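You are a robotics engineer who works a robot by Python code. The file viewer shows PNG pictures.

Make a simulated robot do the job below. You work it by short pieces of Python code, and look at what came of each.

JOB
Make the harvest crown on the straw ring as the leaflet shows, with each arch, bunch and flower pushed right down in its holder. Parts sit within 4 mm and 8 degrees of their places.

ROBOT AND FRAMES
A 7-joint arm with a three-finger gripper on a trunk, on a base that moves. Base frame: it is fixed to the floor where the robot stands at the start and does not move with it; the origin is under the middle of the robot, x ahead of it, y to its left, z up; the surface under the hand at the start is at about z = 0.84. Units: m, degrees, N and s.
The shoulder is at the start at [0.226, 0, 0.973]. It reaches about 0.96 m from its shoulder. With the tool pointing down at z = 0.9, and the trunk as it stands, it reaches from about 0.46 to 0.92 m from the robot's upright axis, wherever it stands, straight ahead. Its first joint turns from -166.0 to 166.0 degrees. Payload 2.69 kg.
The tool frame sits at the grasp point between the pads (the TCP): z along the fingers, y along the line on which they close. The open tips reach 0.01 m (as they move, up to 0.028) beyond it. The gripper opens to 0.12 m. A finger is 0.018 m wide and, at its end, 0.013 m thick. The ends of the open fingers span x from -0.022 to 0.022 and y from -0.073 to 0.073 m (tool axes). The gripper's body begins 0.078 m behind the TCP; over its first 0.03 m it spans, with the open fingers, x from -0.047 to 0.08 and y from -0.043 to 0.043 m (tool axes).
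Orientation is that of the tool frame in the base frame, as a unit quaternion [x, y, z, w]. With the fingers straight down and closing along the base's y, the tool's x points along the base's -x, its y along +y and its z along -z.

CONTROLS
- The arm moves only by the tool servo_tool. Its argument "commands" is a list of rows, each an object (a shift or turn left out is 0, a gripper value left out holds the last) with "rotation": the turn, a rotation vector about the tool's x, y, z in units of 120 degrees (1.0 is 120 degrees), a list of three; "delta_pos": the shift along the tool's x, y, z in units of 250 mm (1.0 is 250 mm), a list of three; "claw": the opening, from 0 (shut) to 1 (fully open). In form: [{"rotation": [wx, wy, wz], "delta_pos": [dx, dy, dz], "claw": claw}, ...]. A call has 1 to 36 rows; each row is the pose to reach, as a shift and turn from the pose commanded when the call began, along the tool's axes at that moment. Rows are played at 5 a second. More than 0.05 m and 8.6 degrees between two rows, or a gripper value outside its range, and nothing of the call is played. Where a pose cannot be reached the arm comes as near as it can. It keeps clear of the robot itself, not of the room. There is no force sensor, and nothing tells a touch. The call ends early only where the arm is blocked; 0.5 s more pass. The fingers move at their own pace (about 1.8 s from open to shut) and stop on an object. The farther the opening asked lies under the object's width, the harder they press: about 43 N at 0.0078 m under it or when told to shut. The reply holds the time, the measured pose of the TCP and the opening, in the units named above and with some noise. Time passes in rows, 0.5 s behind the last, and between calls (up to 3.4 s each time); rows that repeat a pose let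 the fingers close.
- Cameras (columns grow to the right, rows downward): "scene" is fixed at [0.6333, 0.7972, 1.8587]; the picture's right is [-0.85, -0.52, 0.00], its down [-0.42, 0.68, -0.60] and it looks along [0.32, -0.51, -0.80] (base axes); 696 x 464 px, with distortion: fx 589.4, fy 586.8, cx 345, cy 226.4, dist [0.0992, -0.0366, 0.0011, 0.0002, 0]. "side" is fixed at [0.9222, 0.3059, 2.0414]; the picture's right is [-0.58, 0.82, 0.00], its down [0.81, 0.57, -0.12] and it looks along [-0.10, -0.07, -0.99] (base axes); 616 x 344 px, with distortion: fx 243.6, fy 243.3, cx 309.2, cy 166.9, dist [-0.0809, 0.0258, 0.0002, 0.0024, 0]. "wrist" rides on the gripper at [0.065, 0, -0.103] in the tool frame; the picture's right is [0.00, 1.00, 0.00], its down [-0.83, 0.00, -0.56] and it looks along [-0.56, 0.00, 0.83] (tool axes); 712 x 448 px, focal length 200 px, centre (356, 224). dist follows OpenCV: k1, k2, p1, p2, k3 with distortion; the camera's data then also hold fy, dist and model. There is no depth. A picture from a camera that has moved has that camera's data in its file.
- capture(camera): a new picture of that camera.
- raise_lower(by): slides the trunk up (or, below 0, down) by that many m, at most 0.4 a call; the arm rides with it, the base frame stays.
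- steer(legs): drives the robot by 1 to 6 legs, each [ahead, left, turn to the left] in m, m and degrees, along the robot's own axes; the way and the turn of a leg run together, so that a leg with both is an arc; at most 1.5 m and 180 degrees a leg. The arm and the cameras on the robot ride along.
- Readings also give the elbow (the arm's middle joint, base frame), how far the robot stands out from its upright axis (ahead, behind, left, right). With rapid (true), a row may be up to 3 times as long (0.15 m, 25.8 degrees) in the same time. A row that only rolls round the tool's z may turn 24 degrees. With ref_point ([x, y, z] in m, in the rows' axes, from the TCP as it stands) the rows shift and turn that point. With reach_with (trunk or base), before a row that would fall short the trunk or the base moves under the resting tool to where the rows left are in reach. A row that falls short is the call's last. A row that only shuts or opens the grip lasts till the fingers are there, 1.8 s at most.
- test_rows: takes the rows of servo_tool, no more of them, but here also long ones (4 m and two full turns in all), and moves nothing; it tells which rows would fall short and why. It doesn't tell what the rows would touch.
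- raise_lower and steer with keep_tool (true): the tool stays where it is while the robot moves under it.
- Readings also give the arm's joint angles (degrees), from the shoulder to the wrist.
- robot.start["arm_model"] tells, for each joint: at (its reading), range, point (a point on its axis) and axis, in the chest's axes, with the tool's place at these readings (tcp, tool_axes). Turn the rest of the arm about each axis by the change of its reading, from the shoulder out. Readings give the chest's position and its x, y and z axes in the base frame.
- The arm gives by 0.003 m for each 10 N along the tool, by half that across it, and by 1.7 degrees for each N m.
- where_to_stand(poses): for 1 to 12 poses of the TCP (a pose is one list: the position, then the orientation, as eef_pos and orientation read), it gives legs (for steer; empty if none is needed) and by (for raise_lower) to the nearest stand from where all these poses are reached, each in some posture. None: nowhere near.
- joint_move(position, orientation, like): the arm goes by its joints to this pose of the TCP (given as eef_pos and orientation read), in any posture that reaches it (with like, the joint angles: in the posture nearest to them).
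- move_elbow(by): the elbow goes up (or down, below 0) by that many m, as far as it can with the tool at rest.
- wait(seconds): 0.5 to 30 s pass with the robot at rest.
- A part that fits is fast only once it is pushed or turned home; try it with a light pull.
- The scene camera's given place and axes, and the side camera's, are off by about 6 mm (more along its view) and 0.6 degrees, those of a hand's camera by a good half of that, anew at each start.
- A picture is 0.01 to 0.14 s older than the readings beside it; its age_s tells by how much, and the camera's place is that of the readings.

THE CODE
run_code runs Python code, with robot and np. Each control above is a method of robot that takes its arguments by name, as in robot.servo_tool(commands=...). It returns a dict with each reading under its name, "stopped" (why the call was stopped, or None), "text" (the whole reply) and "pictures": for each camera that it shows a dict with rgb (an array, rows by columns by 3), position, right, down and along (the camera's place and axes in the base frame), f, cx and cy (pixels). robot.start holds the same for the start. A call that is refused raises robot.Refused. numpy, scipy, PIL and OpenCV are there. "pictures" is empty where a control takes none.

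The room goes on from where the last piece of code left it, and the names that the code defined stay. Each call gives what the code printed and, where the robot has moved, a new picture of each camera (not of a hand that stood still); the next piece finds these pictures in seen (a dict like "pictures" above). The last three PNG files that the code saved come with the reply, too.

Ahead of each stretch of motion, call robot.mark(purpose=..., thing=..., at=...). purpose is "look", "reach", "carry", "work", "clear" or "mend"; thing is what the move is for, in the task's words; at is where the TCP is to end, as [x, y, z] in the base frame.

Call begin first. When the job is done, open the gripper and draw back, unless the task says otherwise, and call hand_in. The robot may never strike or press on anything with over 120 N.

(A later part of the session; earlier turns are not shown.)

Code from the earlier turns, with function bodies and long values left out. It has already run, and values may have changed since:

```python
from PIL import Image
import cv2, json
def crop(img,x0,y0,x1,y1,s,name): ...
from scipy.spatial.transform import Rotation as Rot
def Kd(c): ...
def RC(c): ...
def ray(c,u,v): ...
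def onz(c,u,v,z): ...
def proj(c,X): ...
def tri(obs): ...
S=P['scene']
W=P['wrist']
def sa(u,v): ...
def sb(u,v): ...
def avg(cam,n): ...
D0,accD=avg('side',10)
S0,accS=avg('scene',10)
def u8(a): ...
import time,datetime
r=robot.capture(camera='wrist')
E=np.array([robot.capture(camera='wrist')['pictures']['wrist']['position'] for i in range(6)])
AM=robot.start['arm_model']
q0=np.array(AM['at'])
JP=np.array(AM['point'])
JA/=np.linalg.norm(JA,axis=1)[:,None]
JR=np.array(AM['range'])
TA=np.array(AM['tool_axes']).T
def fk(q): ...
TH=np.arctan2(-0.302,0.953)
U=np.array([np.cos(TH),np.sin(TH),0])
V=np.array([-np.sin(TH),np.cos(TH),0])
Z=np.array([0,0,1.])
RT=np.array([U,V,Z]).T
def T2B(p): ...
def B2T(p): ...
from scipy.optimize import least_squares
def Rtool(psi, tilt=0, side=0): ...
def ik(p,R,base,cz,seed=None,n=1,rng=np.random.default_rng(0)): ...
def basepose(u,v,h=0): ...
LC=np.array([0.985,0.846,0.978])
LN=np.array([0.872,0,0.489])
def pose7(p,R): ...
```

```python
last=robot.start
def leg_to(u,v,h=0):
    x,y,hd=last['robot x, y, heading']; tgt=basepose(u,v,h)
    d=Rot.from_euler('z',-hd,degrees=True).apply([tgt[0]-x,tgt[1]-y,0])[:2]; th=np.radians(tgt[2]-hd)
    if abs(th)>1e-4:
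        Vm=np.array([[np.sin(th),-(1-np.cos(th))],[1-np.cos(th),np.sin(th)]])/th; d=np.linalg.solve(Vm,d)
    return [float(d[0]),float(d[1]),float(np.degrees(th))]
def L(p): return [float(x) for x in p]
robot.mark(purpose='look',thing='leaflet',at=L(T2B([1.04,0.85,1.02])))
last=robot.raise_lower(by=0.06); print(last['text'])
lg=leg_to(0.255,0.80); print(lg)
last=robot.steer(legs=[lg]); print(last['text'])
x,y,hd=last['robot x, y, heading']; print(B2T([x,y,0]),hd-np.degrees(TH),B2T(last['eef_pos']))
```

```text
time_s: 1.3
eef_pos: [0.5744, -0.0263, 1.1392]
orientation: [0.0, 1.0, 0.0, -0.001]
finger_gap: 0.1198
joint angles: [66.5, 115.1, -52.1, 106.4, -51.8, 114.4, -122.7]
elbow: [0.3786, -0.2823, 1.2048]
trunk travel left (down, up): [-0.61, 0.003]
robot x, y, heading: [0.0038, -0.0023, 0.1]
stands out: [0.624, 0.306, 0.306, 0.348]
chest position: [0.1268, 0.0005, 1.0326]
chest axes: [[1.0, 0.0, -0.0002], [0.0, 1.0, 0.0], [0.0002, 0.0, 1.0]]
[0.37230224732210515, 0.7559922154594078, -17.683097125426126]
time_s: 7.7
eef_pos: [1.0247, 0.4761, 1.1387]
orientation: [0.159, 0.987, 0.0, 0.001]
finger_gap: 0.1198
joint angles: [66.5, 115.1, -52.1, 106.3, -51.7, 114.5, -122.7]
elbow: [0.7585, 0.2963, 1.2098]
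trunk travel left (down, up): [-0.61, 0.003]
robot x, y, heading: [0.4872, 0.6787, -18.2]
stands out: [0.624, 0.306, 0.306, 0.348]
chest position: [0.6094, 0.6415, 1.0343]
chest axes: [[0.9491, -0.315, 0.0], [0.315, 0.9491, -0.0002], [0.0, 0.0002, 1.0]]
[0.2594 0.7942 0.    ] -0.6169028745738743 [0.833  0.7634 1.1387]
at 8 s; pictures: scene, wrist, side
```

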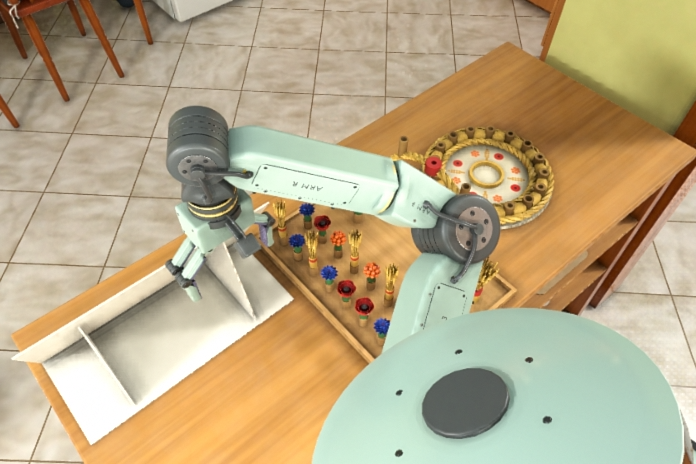

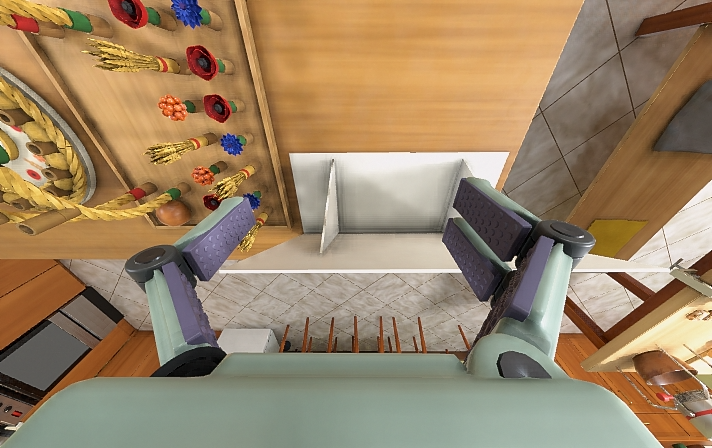

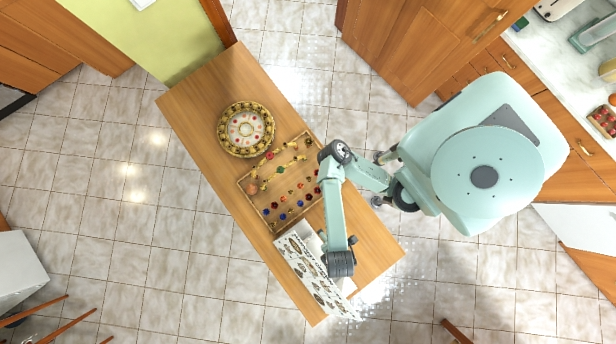

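```python
LOG=[]; WV=[('start',W,robot.start),('drive',seen['wrist'],last)]
def meas(r=None):
    r=r or last; return np.array(r['eef_pos']),Rot.from_quat(r['orientation']).as_matrix()
def ypt(R):
    # psi,tilt,side of a tool rotation
    x=B2T(R[:,0]); psi=np.degrees(np.arctan2(x[1],x[0])); e=Rot.from_matrix(Rtool(psi).T@R).as_euler('YXZ',degrees=True); return psi,-e[0],e[1]
CMD={}
def resync():
    p,R=meas(); CMD['p']=p; CMD['R']=R
resync(); CMD['claw']=1.0
def mkrows(poses):
    p0,R0=CMD['p'],CMD['R']; rows=[]; prev=np.zeros(3)
    for p,R,c in poses:
        rv=Rot.from_matrix(R0.T@R).as_rotvec(); n=np.linalg.norm(rv)
        if n>1e-6:
            alt=rv-2*np.pi*rv/n
            if np.linalg.norm(alt-prev)<np.linalg.norm(rv-prev): rv=alt
        prev=rv
        rows.append(dict(rotation=L(np.degrees(rv)/120),delta_pos=L(R0.T@(p-p0)/0.25),claw=float(np.clip(c,0,1))))
    return rows
def plan(wps,step=0.04,astep=8.2,rnd=0.02):
    """wps: list of (u,v,z,psi,tilt,side[,claw[,step]]) in table frame, from the commanded pose; corners rounded"""
    psi,t,s=ypt(CMD['R']); 
    if 'psi' in CMD: psi+=360*round((CMD['psi']-psi)/360)
    pts=[np.r_[B2T(CMD['p']),psi,t,s,CMD['claw']]]; st=[]
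    for w in wps:
        w=list(w); c=w[6] if len(w)>6 and w[6] is not None else pts[-1][6]; st.append(w[7] if len(w)>7 else step); pts.append(np.r_[w[:6],c])
    pts=np.array(pts,float); d=np.diff(pts,axis=0)
    dur=np.maximum(np.maximum(np.linalg.norm(d[:,:3],axis=1)/np.array(st),np.linalg.norm(d[:,3:6],axis=1)/astep),1e-3)
    tt=np.r_[0,np.cumsum(dur)]; n=int(np.ceil(tt[-1]-1e-6)); ts=np.linspace(0,tt[-1],n+1)[1:]
    Q=np.array([np.interp(ts,tt,pts[:,k]) for k in range(7)]).T
    return Q
def q2poses(Q): return [(T2B(q[:3]),Rtool(*q[3:6]),q[6]) for q in Q]
def test(Q): 
    r=robot.test_rows(commands=mkrows(q2poses(Q))); return r['text']
def play(Q,tag='',quiet=False,**kw):
    global last
    poses=q2poses(Q); last=robot.servo_tool(commands=mkrows(poses),**kw)
    CMD['claw']=poses[-1][2]; CMD['psi']=Q[-1][3]
    if last['stopped']: print('STOPPED',last['stopped']); print(last['text']); resync()
    else: CMD['p'],CMD['R']=poses[-1][0],poses[-1][1]
    p,R=meas(); 
    if 'wrist' in last['pictures']: WV.append((tag,last['pictures']['wrist'],{k:v for k,v in last.items() if k!='pictures'}))
    LOG.append((tag,np.array(Q[-1]),{k:v for k,v in last.items() if k!='pictures'}))
    if not quiet: print(tag,'t',last['time_s'],'n',len(Q),'uvz',B2T(p),'err',((B2T(p)-Q[-1][:3])*1000).round(1),'ang',np.round(ypt(R),1),'gap',last['finger_gap'],'q',last['joint angles'],'el',B2T(last['elbow']).round(2),'cz',last['chest position'][2])
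    return last
CMD['psi']=180
Q=plan([(0.87,0.77,1.155,140,0,0),(1.0,0.80,1.15,15,0,0),(1.03,0.83,1.08,0,10,0),(1.045,0.846,1.025,0,19,0,None,0.03)])
print(len(Q)); print(test(Q))
```

```text
25
every row is in reach
at 8 s; pictures: scene, wrist, side
```

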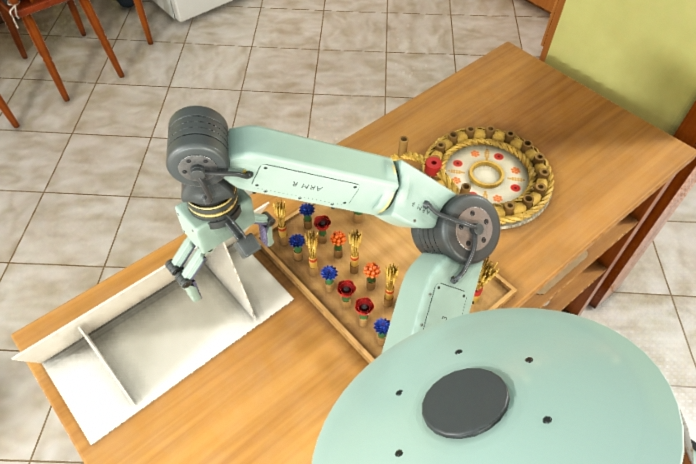

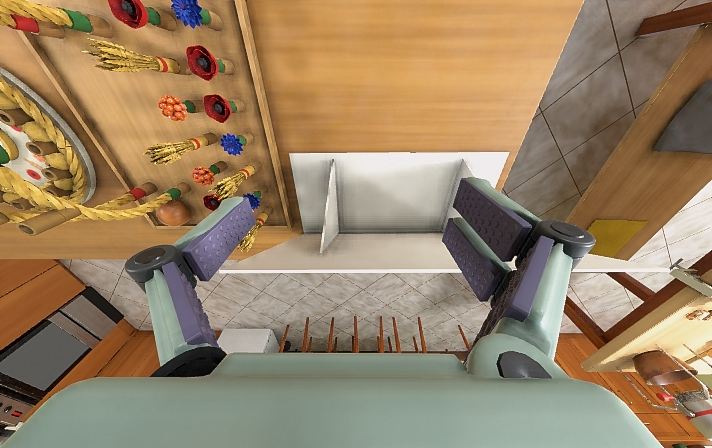

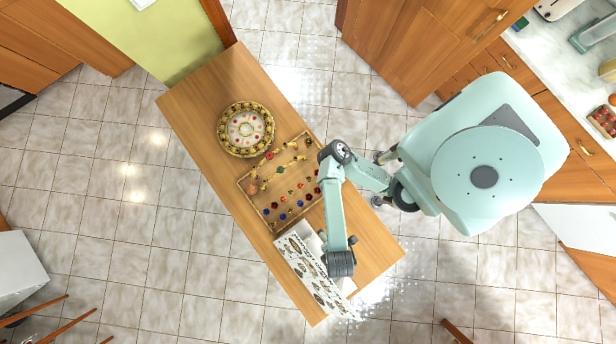

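```python
robot.mark(purpose='look',thing='leaflet',at=L(T2B([1.025,0.846,1.065])))
Q=plan([(0.87,0.77,1.155,140,0,0),(1.0,0.82,1.15,15,0,0),(1.025,0.846,1.065,0,17,0)])
play(Q,'leaf1')
def rect(c,org,ax,ay,w,h,res,flags=cv2.INTER_CUBIC):
    xs=(np.arange(int(w/res))+.5)*res; ys=(np.arange(int(h/res))+.5)*res
    G=org[None,None]+xs[None,:,None]*ax+ys[:,None,None]*ay
    Y=(G.reshape(-1,3)-c['position'])@RC(c).T; K,d=Kd(c)
    x=Y[:,0]/Y[:,2];y=Y[:,1]/Y[:,2];r2=x*x+y*y;k=1+d[0]*r2+d[1]*r2*r2
    xd=x*k+2*d[2]*x*y+d[3]*(r2+2*x*x); yd=y*k+d[2]*(r2+2*y*y)+2*d[3]*x*y
    mu=(K[0,0]*xd+K[0,2]).reshape(len(ys),-1).astype(np.float32); mv=(K[1,1]*yd+K[1,2]).reshape(len(ys),-1).astype(np.float32)
    return cv2.remap(np.asarray(c['rgb'],np.float32),mu,mv,flags)
def leaf(c,name,x0=-0.01,y0=-0.01,w=0.44,h=0.317,res=0.0003):
    dn=T2B([0.489,0,-0.872]); org=T2B([0.913,0.636,1.107])+x0*V+y0*dn
    Image.fromarray(u8(rect(c,org,V,dn,w,h,res,cv2.INTER_LANCZOS4))).save(name)
Wl1,_=avg('wrist',6); leaf(Wl1,'a.png')
```

```text
leaf1 t 12.8 n 23 uvz [1.0274 0.8445 1.0647] err [ 2.4 -1.5 -0.3] ang [-0.2 17.2  0.1] gap 0.1198 q [26.1, 118.2, -93.9, 58.1, -53.5, 115.5, 36.4] el [0.79 0.68 1.2 ] cz 1.0354
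at 13 s; pictures: scene, wrist, side, a.png
```

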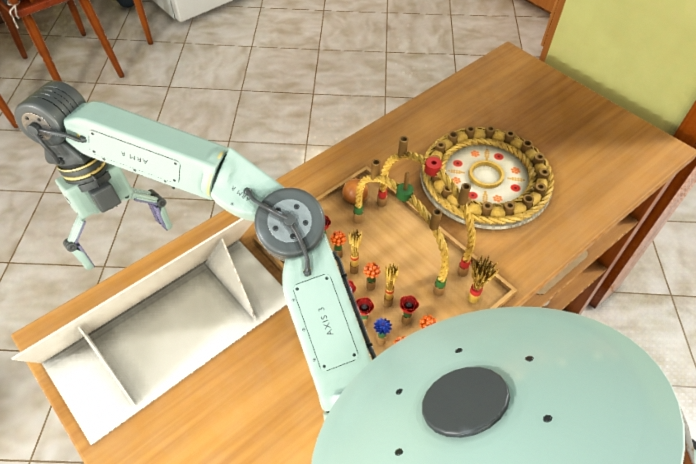

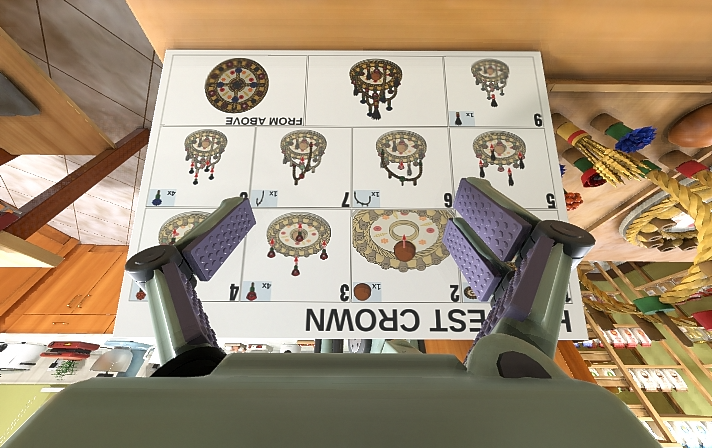

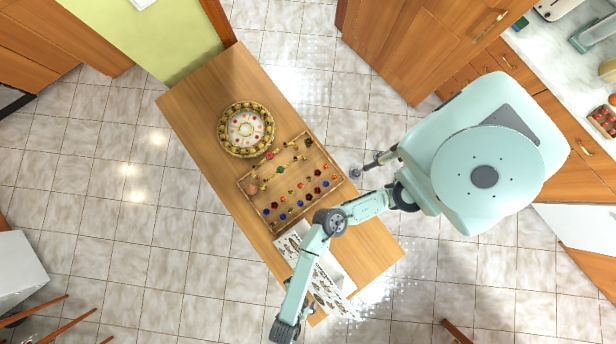

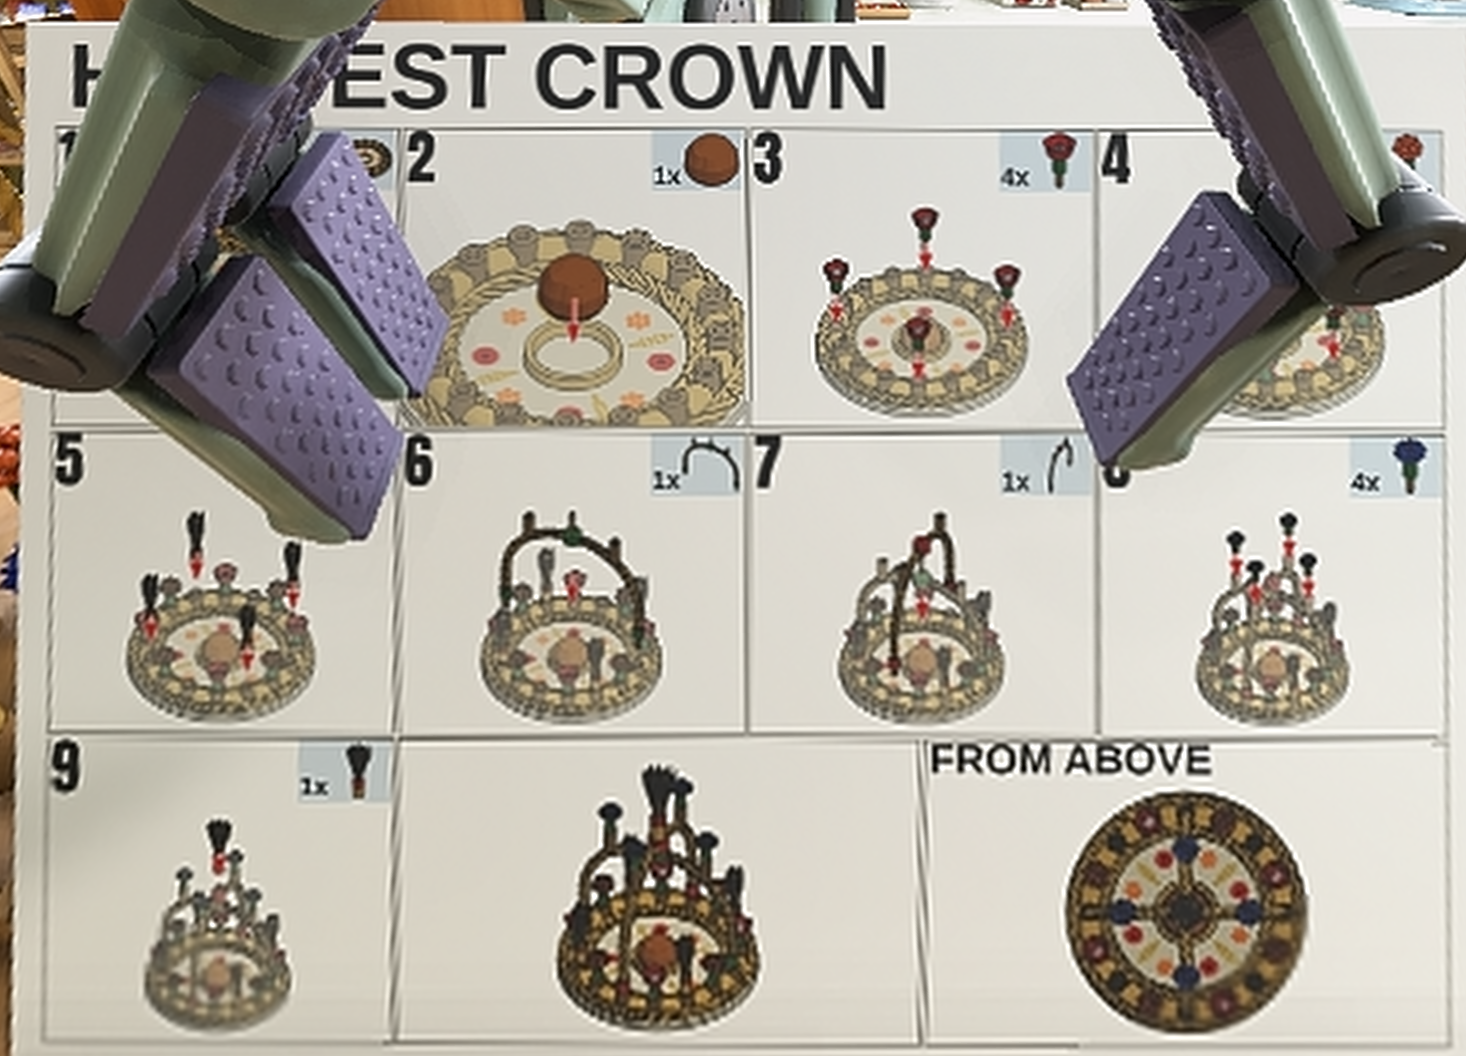

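```python
leaf(Wl1,'a.png',0.29,0.21,0.11,0.1,0.0001)
leaf(Wl1,'b.png',0.105,0.025,0.32,0.19,0.0002)
leaf(Wl1,'c.png',0.0,0.12,0.27,0.19,0.00018)
```

```text
at 13 s; pictures: a.png, b.png, c.png
```

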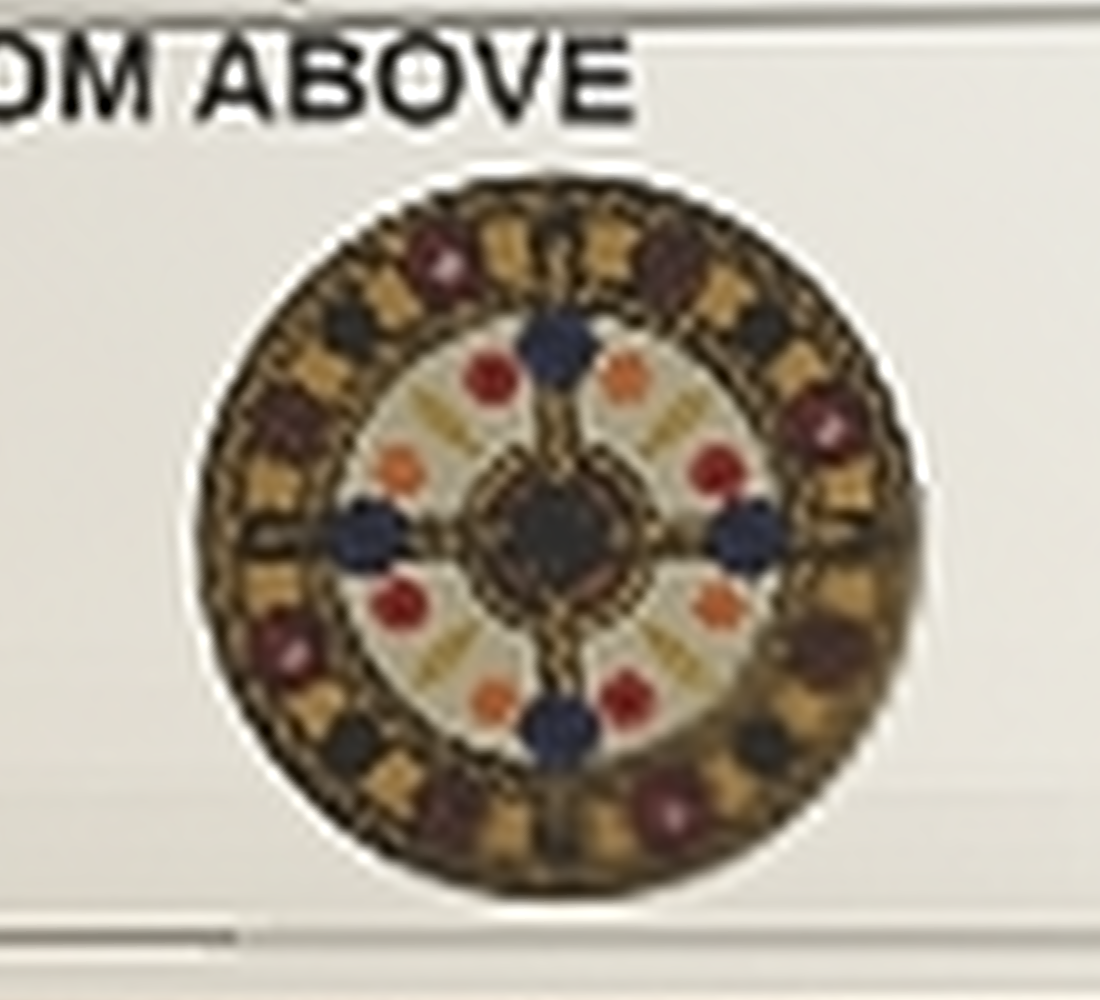

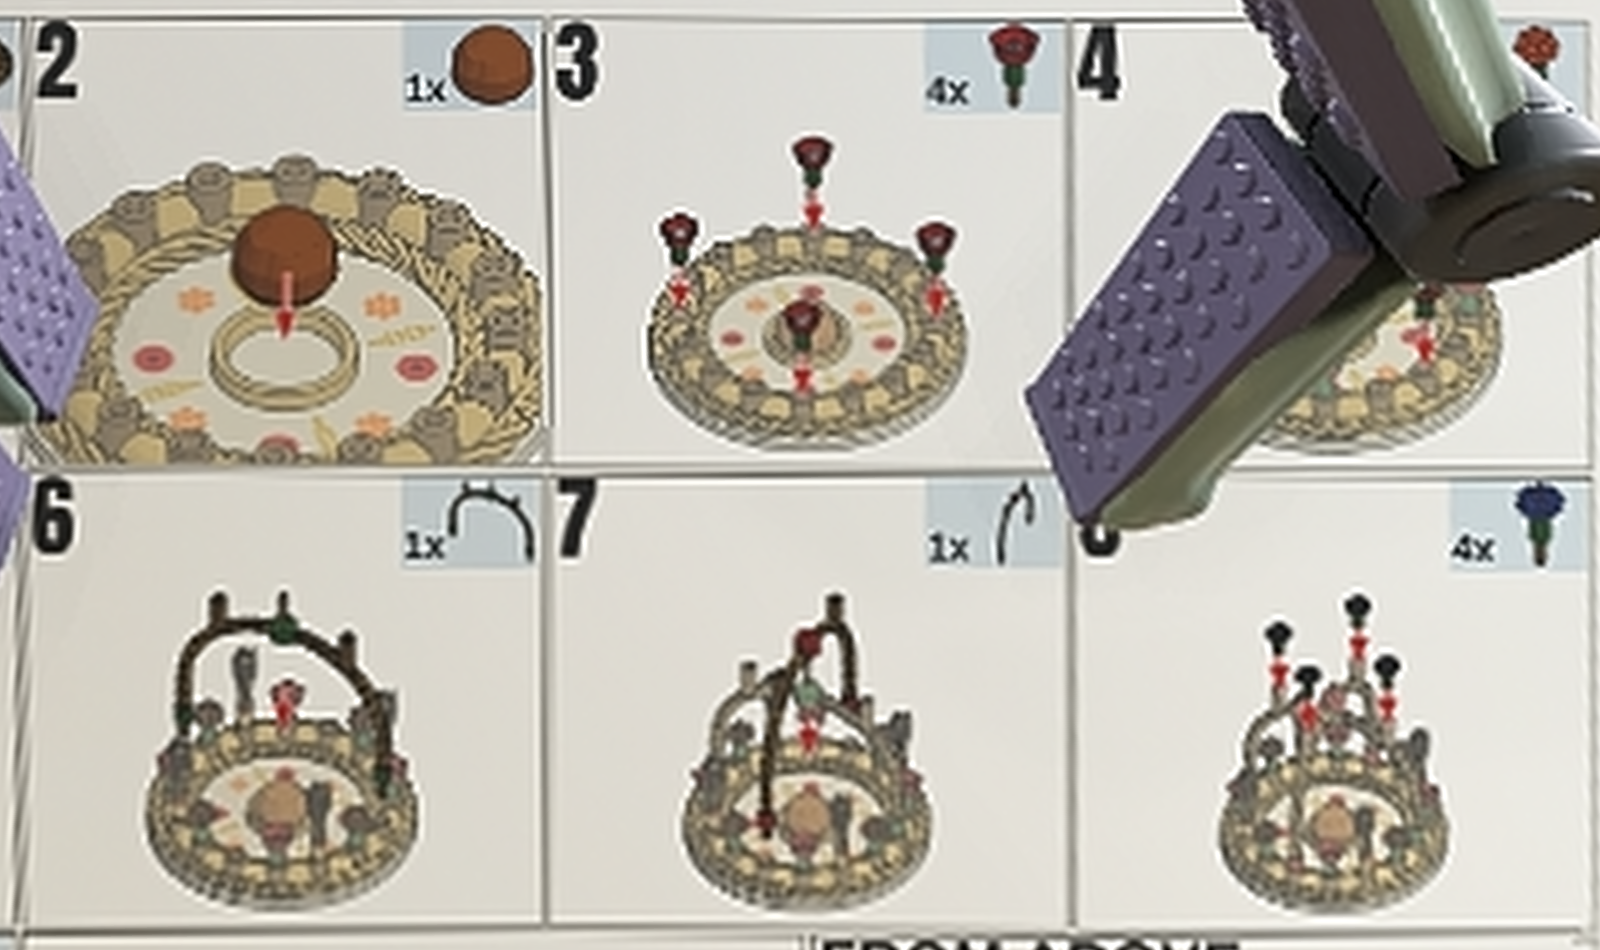

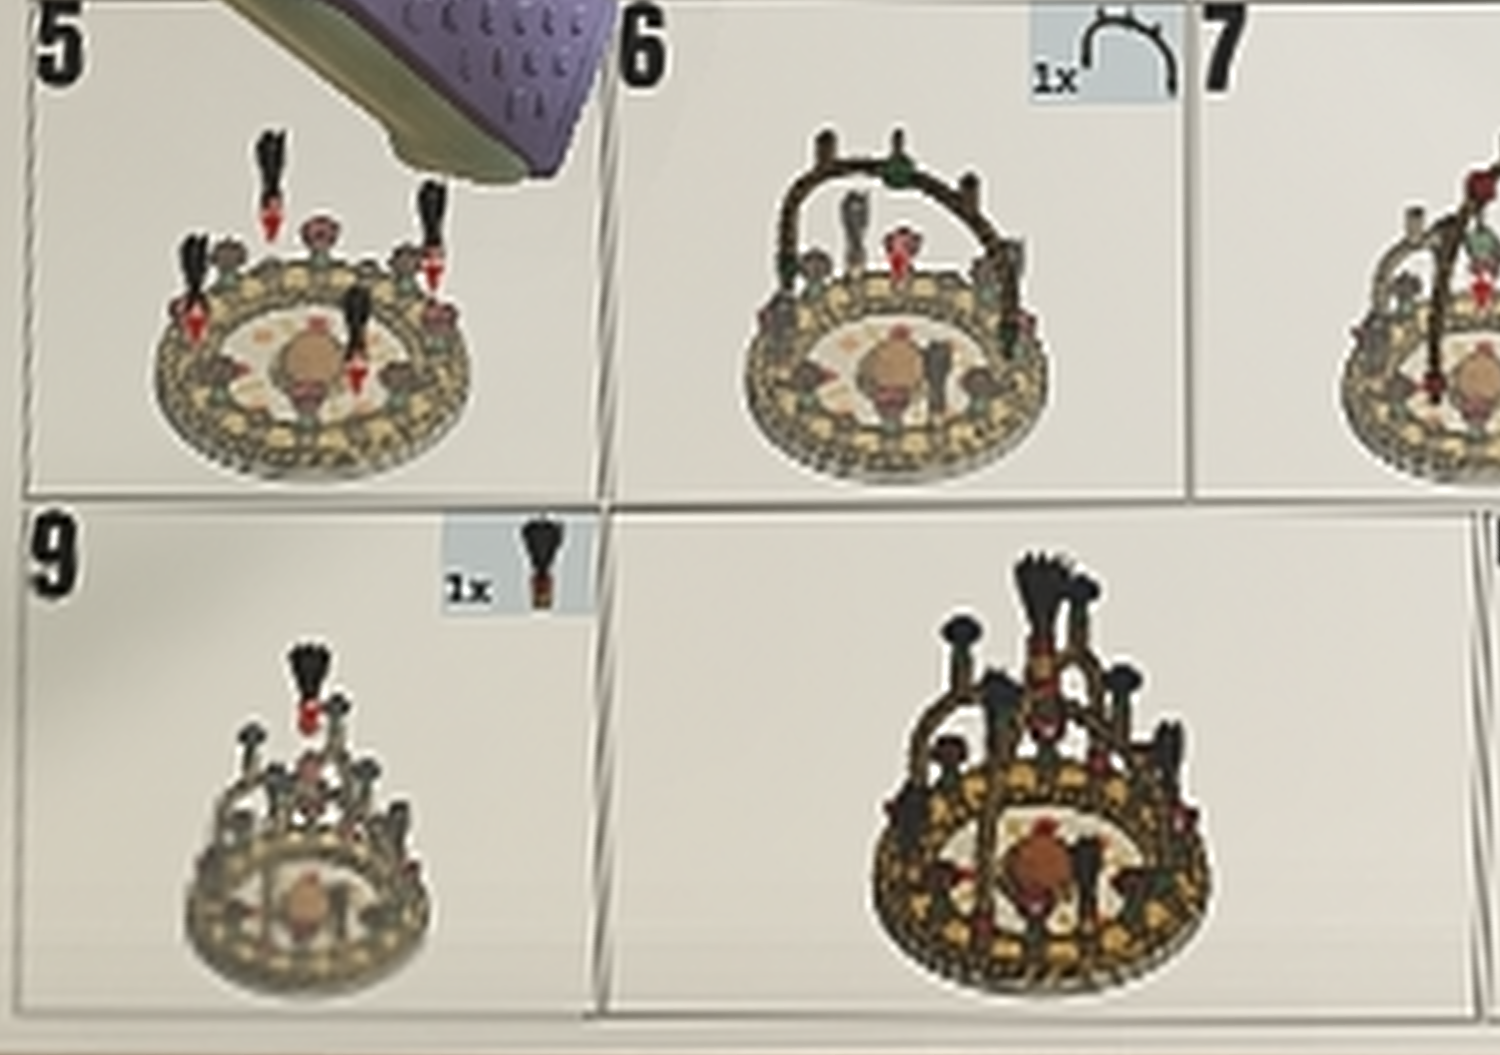

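```python
crop(WV[1][1]['rgb'],0,0,290,260,5,'a.png')
crop(u8(Wl1['rgb']),540,90,712,320,6,'b.png')
crop(u8(S0['rgb']),260,190,450,380,7,'c.png')
```

```text
at 13 s; pictures: a.png, b.png, c.png
```

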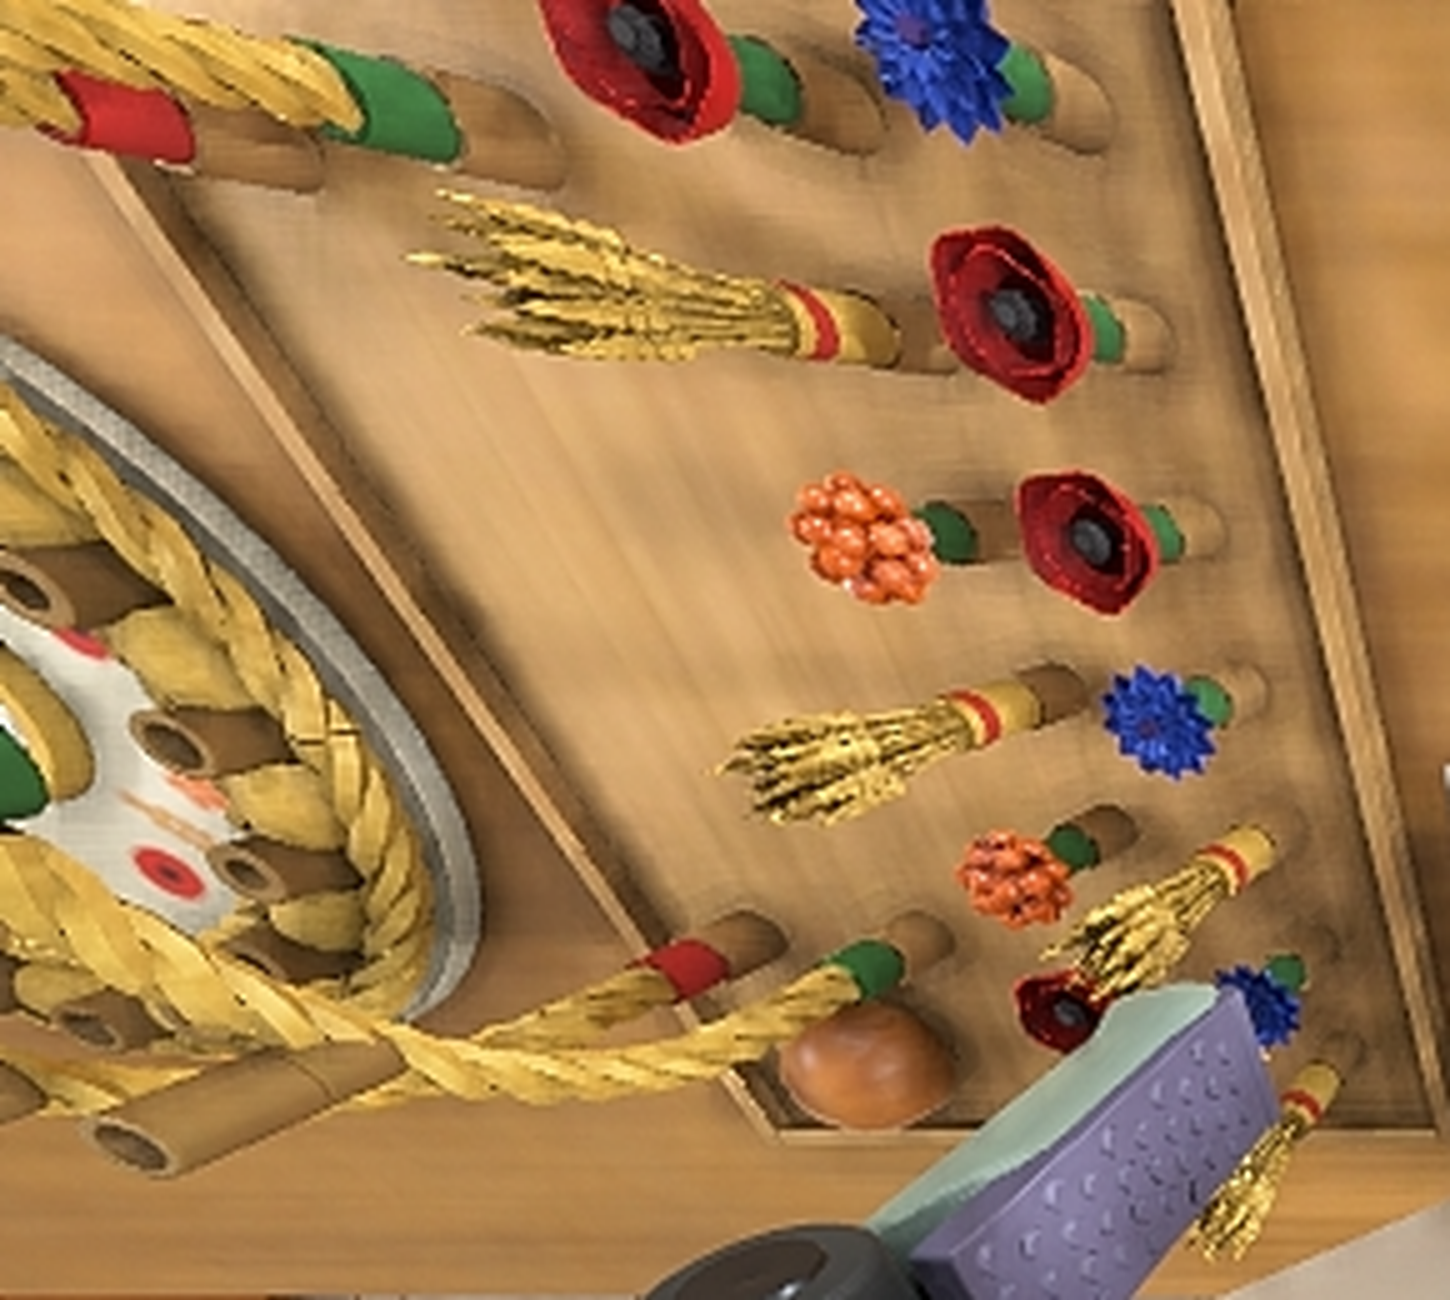

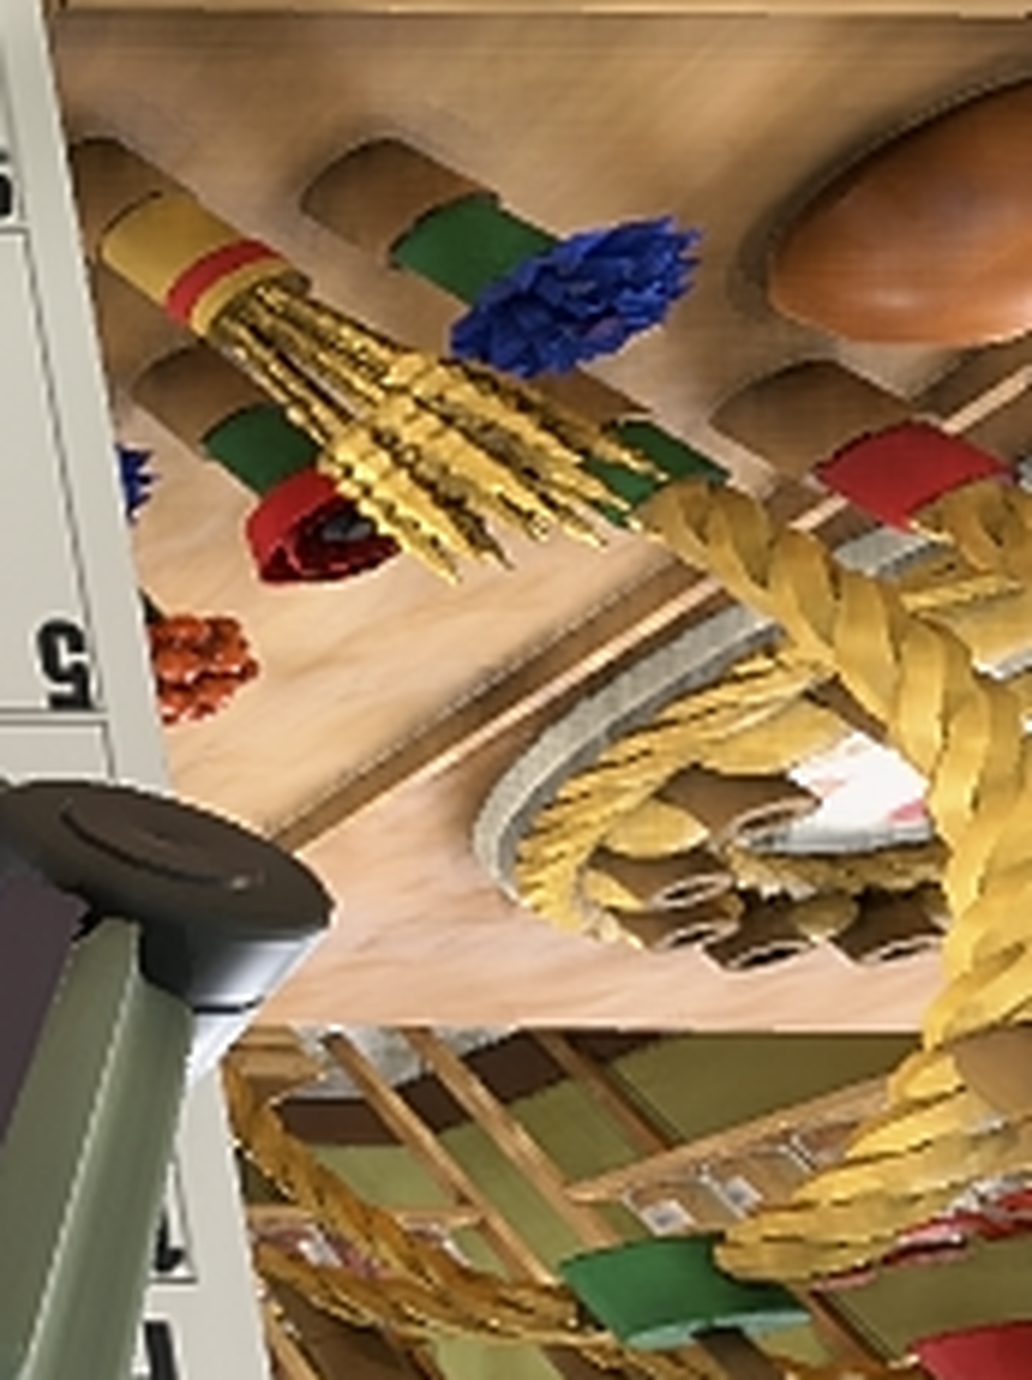

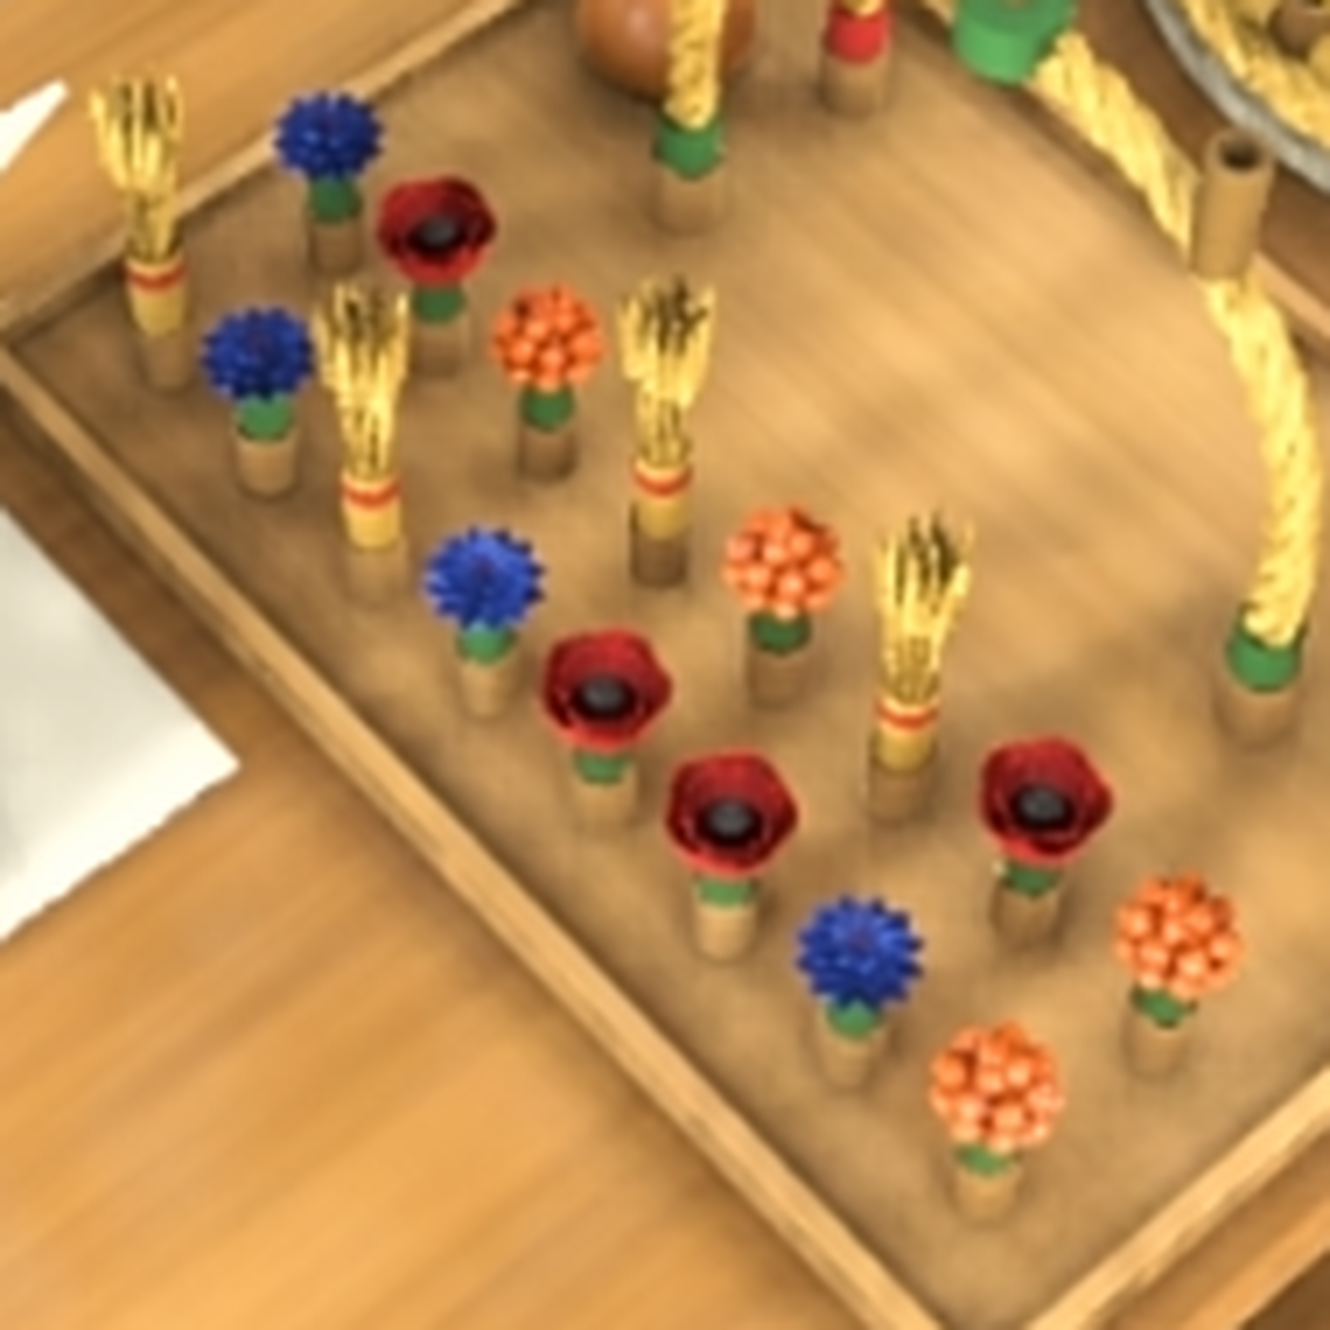

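```python
for z in (0.9,0.95,1.1,1.15,1.18,1.2,1.22):
    s=''
    for r_ in (0.40,0.44,0.48,0.52,0.56,0.62,0.7,0.78,0.82,0.86,0.9):
        o=ik(T2B([r_,0,z]),Rtool(0),basepose(0,0),1.035,seed=[50,115,-50,100,-50,110,50])[0]
        s+=' %.2f:%s'%(r_,'ok' if o[0]<0.5 else '%.0f'%o[0])
    print(z,s)
def sc(u,v): return (S,260+(u+.5)/7-.5,190+(v+.5)/7-.5)
parts=dict(
 b1=[sc(328,130),sb(330,660)],p1=[sc(437,225),sb(372,626)],o1=[sc(548,338),sb(416,594)],o2=[sc(783,562),sb(502,528)],p4=[sc(1045,795),sb(588,464)],o3=[sc(1180,935),sb(630,432)],
 b2=[sc(258,355),sb(414,683)],b3=[sc(484,578),sb(500,617)],p2=[sc(605,685),sb(545,585)],p3=[sc(731,808),sb(588,552)],b4=[sc(860,952),sb(629,519)],o4=[sc(996,1085),sb(673,486)],
 w1=[sc(138,100),sb(368,720)],w2=[sc(362,310),sb(455,655)],w3=[sc(668,305),sb(453,560)],w4=[sc(925,545),sb(543,494)],ball=[sa(460,325),sb(258,545)],top=[sa(975,625),sb(543,306)])
for k,o in parts.items():
    X,e=tri(o); print(k,B2T(X),np.round(e,4))
for t,c,r_ in WV:
    p,R=meas(r_); print(t,R.T@(c['position']-p),Rot.from_matrix(R.T@RC(c).T).as_euler('xyz',degrees=True))
```

```text
0.9  0.40:58 0.44:28 0.48:ok 0.52:ok 0.56:ok 0.62:ok 0.70:ok 0.78:ok 0.82:ok 0.86:ok 0.90:ok
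0.95  0.40:35 0.44:8 0.48:ok 0.52:ok 0.56:ok 0.62:ok 0.70:ok 0.78:ok 0.82:ok 0.86:ok 0.90:ok
1.1  0.40:ok 0.44:ok 0.48:ok 0.52:ok 0.56:ok 0.62:ok 0.70:ok 0.78:ok 0.82:ok 0.86:ok 0.90:13
1.15  0.40:ok 0.44:ok 0.48:ok 0.52:ok 0.56:ok 0.62:ok 0.70:ok 0.78:ok 0.82:ok 0.86:2 0.90:31
1.18  0.40:ok 0.44:ok 0.48:ok 0.52:ok 0.56:ok 0.62:ok 0.70:ok 0.78:6 0.82:9 0.86:16 0.90:42
1.2  0.40:ok 0.44:ok 0.48:ok 0.52:1 0.56:4 0.62:8 0.70:13 0.78:19 0.82:22 0.86:28 0.90:51
1.22  0.40:8 0.44:10 0.48:12 0.52:15 0.56:17 0.62:21 0.70:26 0.78:32 0.82:35 0.86:41 0.90:59
b1 [0.9923 0.5083 0.9107] [0.0042 0.0042]
p1 [0.9428 0.507  0.9123] [0.0045 0.0045]
o1 [0.893  0.5076 0.9089] [0.0042 0.0042]
o2 [0.7931 0.5074 0.9082] [0.0047 0.0047]
p4 [0.6931 0.5079 0.9143] [0.0037 0.0037]
o3 [0.6432 0.5078 0.9089] [0.004 0.004]
b2 [0.9439 0.5721 0.9053] [0.0046 0.0046]
b3 [0.8441 0.5717 0.9051] [0.0045 0.0045]
p2 [0.7928 0.573  0.9145] [0.004 0.004]
p3 [0.7429 0.5729 0.9152] [0.0039 0.0039]
b4 [0.6937 0.5719 0.9059] [0.0042 0.0042]
o4 [0.643  0.5727 0.9103] [0.0047 0.0047]
w1 [0.9841 0.5744 0.9847] [0.0056 0.0056]
w2 [0.8903 0.5738 0.9835] [0.0037 0.0037]
w3 [0.8434 0.5072 0.9752] [0.004 0.004]
w4 [0.745  0.5078 0.9728] [0.0028 0.0028]
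ball [0.9917 0.3749 0.8649] [0.0046 0.0046]
top [0.6431 0.3731 0.9628] [0.0051 0.0051]
start [ 0.0644 -0.0003 -0.1048] [-34.0049   0.0164  89.7476]
drive [ 0.0643 -0.0017 -0.1038] [-33.7124   0.046   89.7429]
at 13 s; pictures: none, as the robot has not moved
```

```python
def snap(tag,n=4,fixed=False):
    c,_=avg('wrist',n); c['cmd']=(CMD['p'].copy(),CMD['R'].copy()); c['rd']={k:v for k,v in last.items() if k!='pictures'}; c['tag']=tag
    VW[tag]=c
    if fixed:
        c['S'],_=avg('scene',n); c['D'],_=avg('side',n)
    return c
VW={}
def rel(c):
    p,R=c['cmd']; return R.T@(c['position']-p)*1000,Rot.from_matrix(R.T@RC(c).T).as_euler('xyz',degrees=True)
print(rel(snap('leaf1')))
robot.mark(purpose='clear',thing='leaflet',at=L(T2B([1.0,0.73,1.15])))
Q=plan([(1.015,0.80,1.12,0,6,0),(1.0,0.73,1.15,0,0,0)])
play(Q,'leaf2'); c=snap('leaf2'); print(rel(c)); leaf(c,'a.png',-0.01,0,0.25,0.22,0.00025)
```

```text
(array([  66.2911,    0.8455, -102.7723]), array([-33.8383,  -0.1051,  89.898 ]))
leaf2 t 14.1 n 4 uvz [1.0014 0.73   1.1493] err [ 1.4  0.  -0.7] ang [-0.   0.1  0.3] gap 0.1198 q [49.5, 124.0, -77.3, 71.0, -59.7, 110.6, 30.3] el [0.7  0.59 1.24] cz 1.0328
(array([  66.9537,   -0.2312, -101.9   ]), array([-33.7343,  -0.2529,  89.6972]))
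at 14 s; pictures: scene, wrist, side, a.png
```

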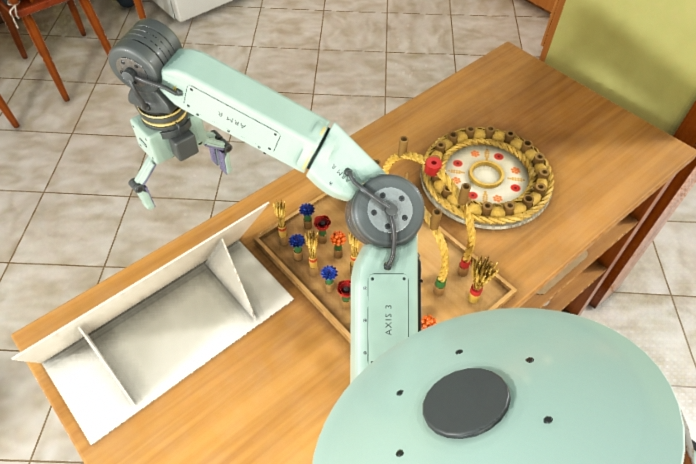

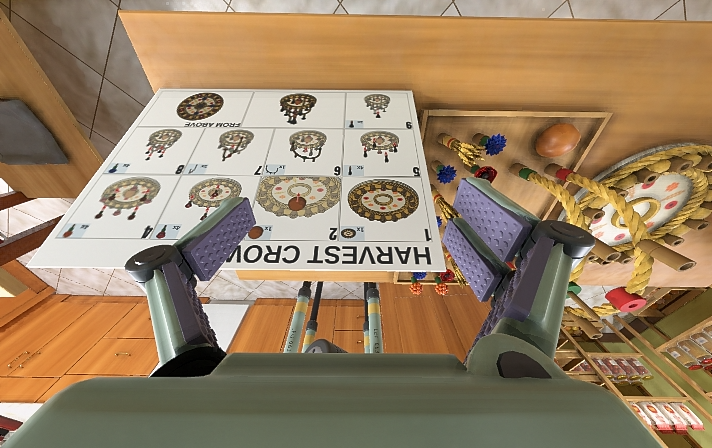

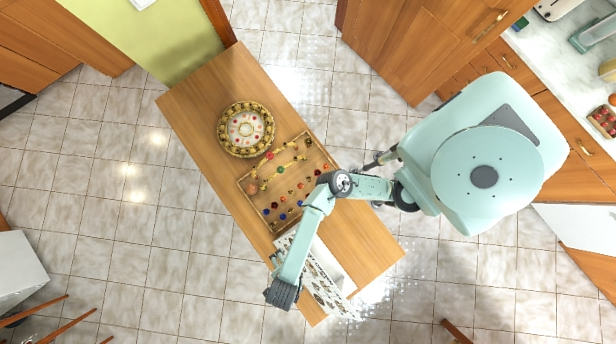

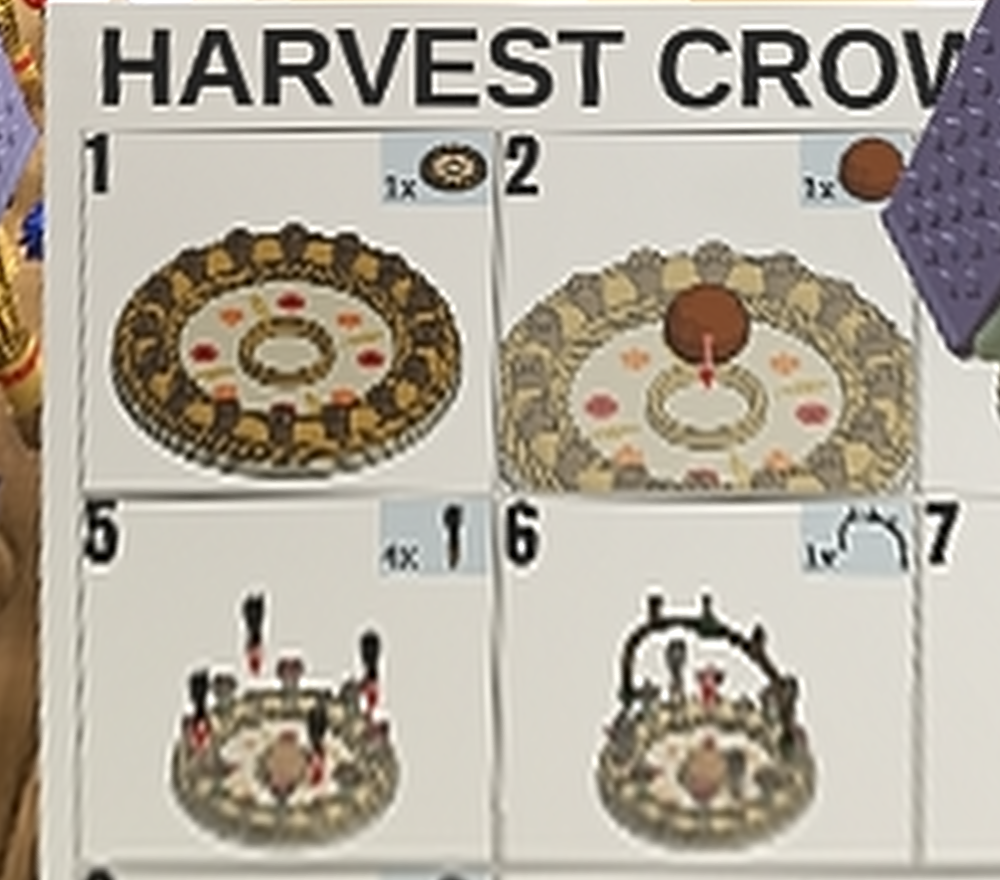

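```python
robot.mark(purpose='reach',thing='ball',at=L(T2B([0.992,0.375,0.875])))
lg=leg_to(0.175,0.37); print(lg)
last=robot.steer(legs=[lg]); print(last['text'])
x,y,hd=last['robot x, y, heading']; print(B2T([x,y,0]),hd-np.degrees(TH),B2T(last['eef_pos']))
resync(); c=snap('over1',6,True); print(rel(c))
crop(u8(c['rgb']),150,60,650,360,3,'a.png')
```

```text
[-0.08219046643079712, -0.4247448336851281, 0.6169028745738743]
time_s: 18.0
eef_pos: [0.9746, 0.0349, 1.1497]
orientation: [0.989, -0.146, -0.002, -0.002]
finger_gap: 0.1198
joint angles: [49.3, 124.0, -77.5, 70.7, -59.7, 110.8, 30.2]
elbow: [0.6445, -0.0137, 1.2417]
trunk travel left (down, up): [-0.61, 0.003]
robot x, y, heading: [0.2835, 0.311, -17.5]
stands out: [0.83, 0.306, 0.306, 0.306]
chest position: [0.4031, 0.2751, 1.0318]
chest axes: [[0.9537, -0.3008, 0.0001], [0.3008, 0.9537, -0.0002], [0.0, 0.0002, 1.0]]
[0.1763 0.3821 0.    ] 0.08309712542612502 [0.9185 0.3277 1.1497]
(array([  63.6485,   -0.0629, -103.3906]), array([-33.6858,   0.0605,  89.7387]))
at 18 s; pictures: scene, wrist, side, a.png
```

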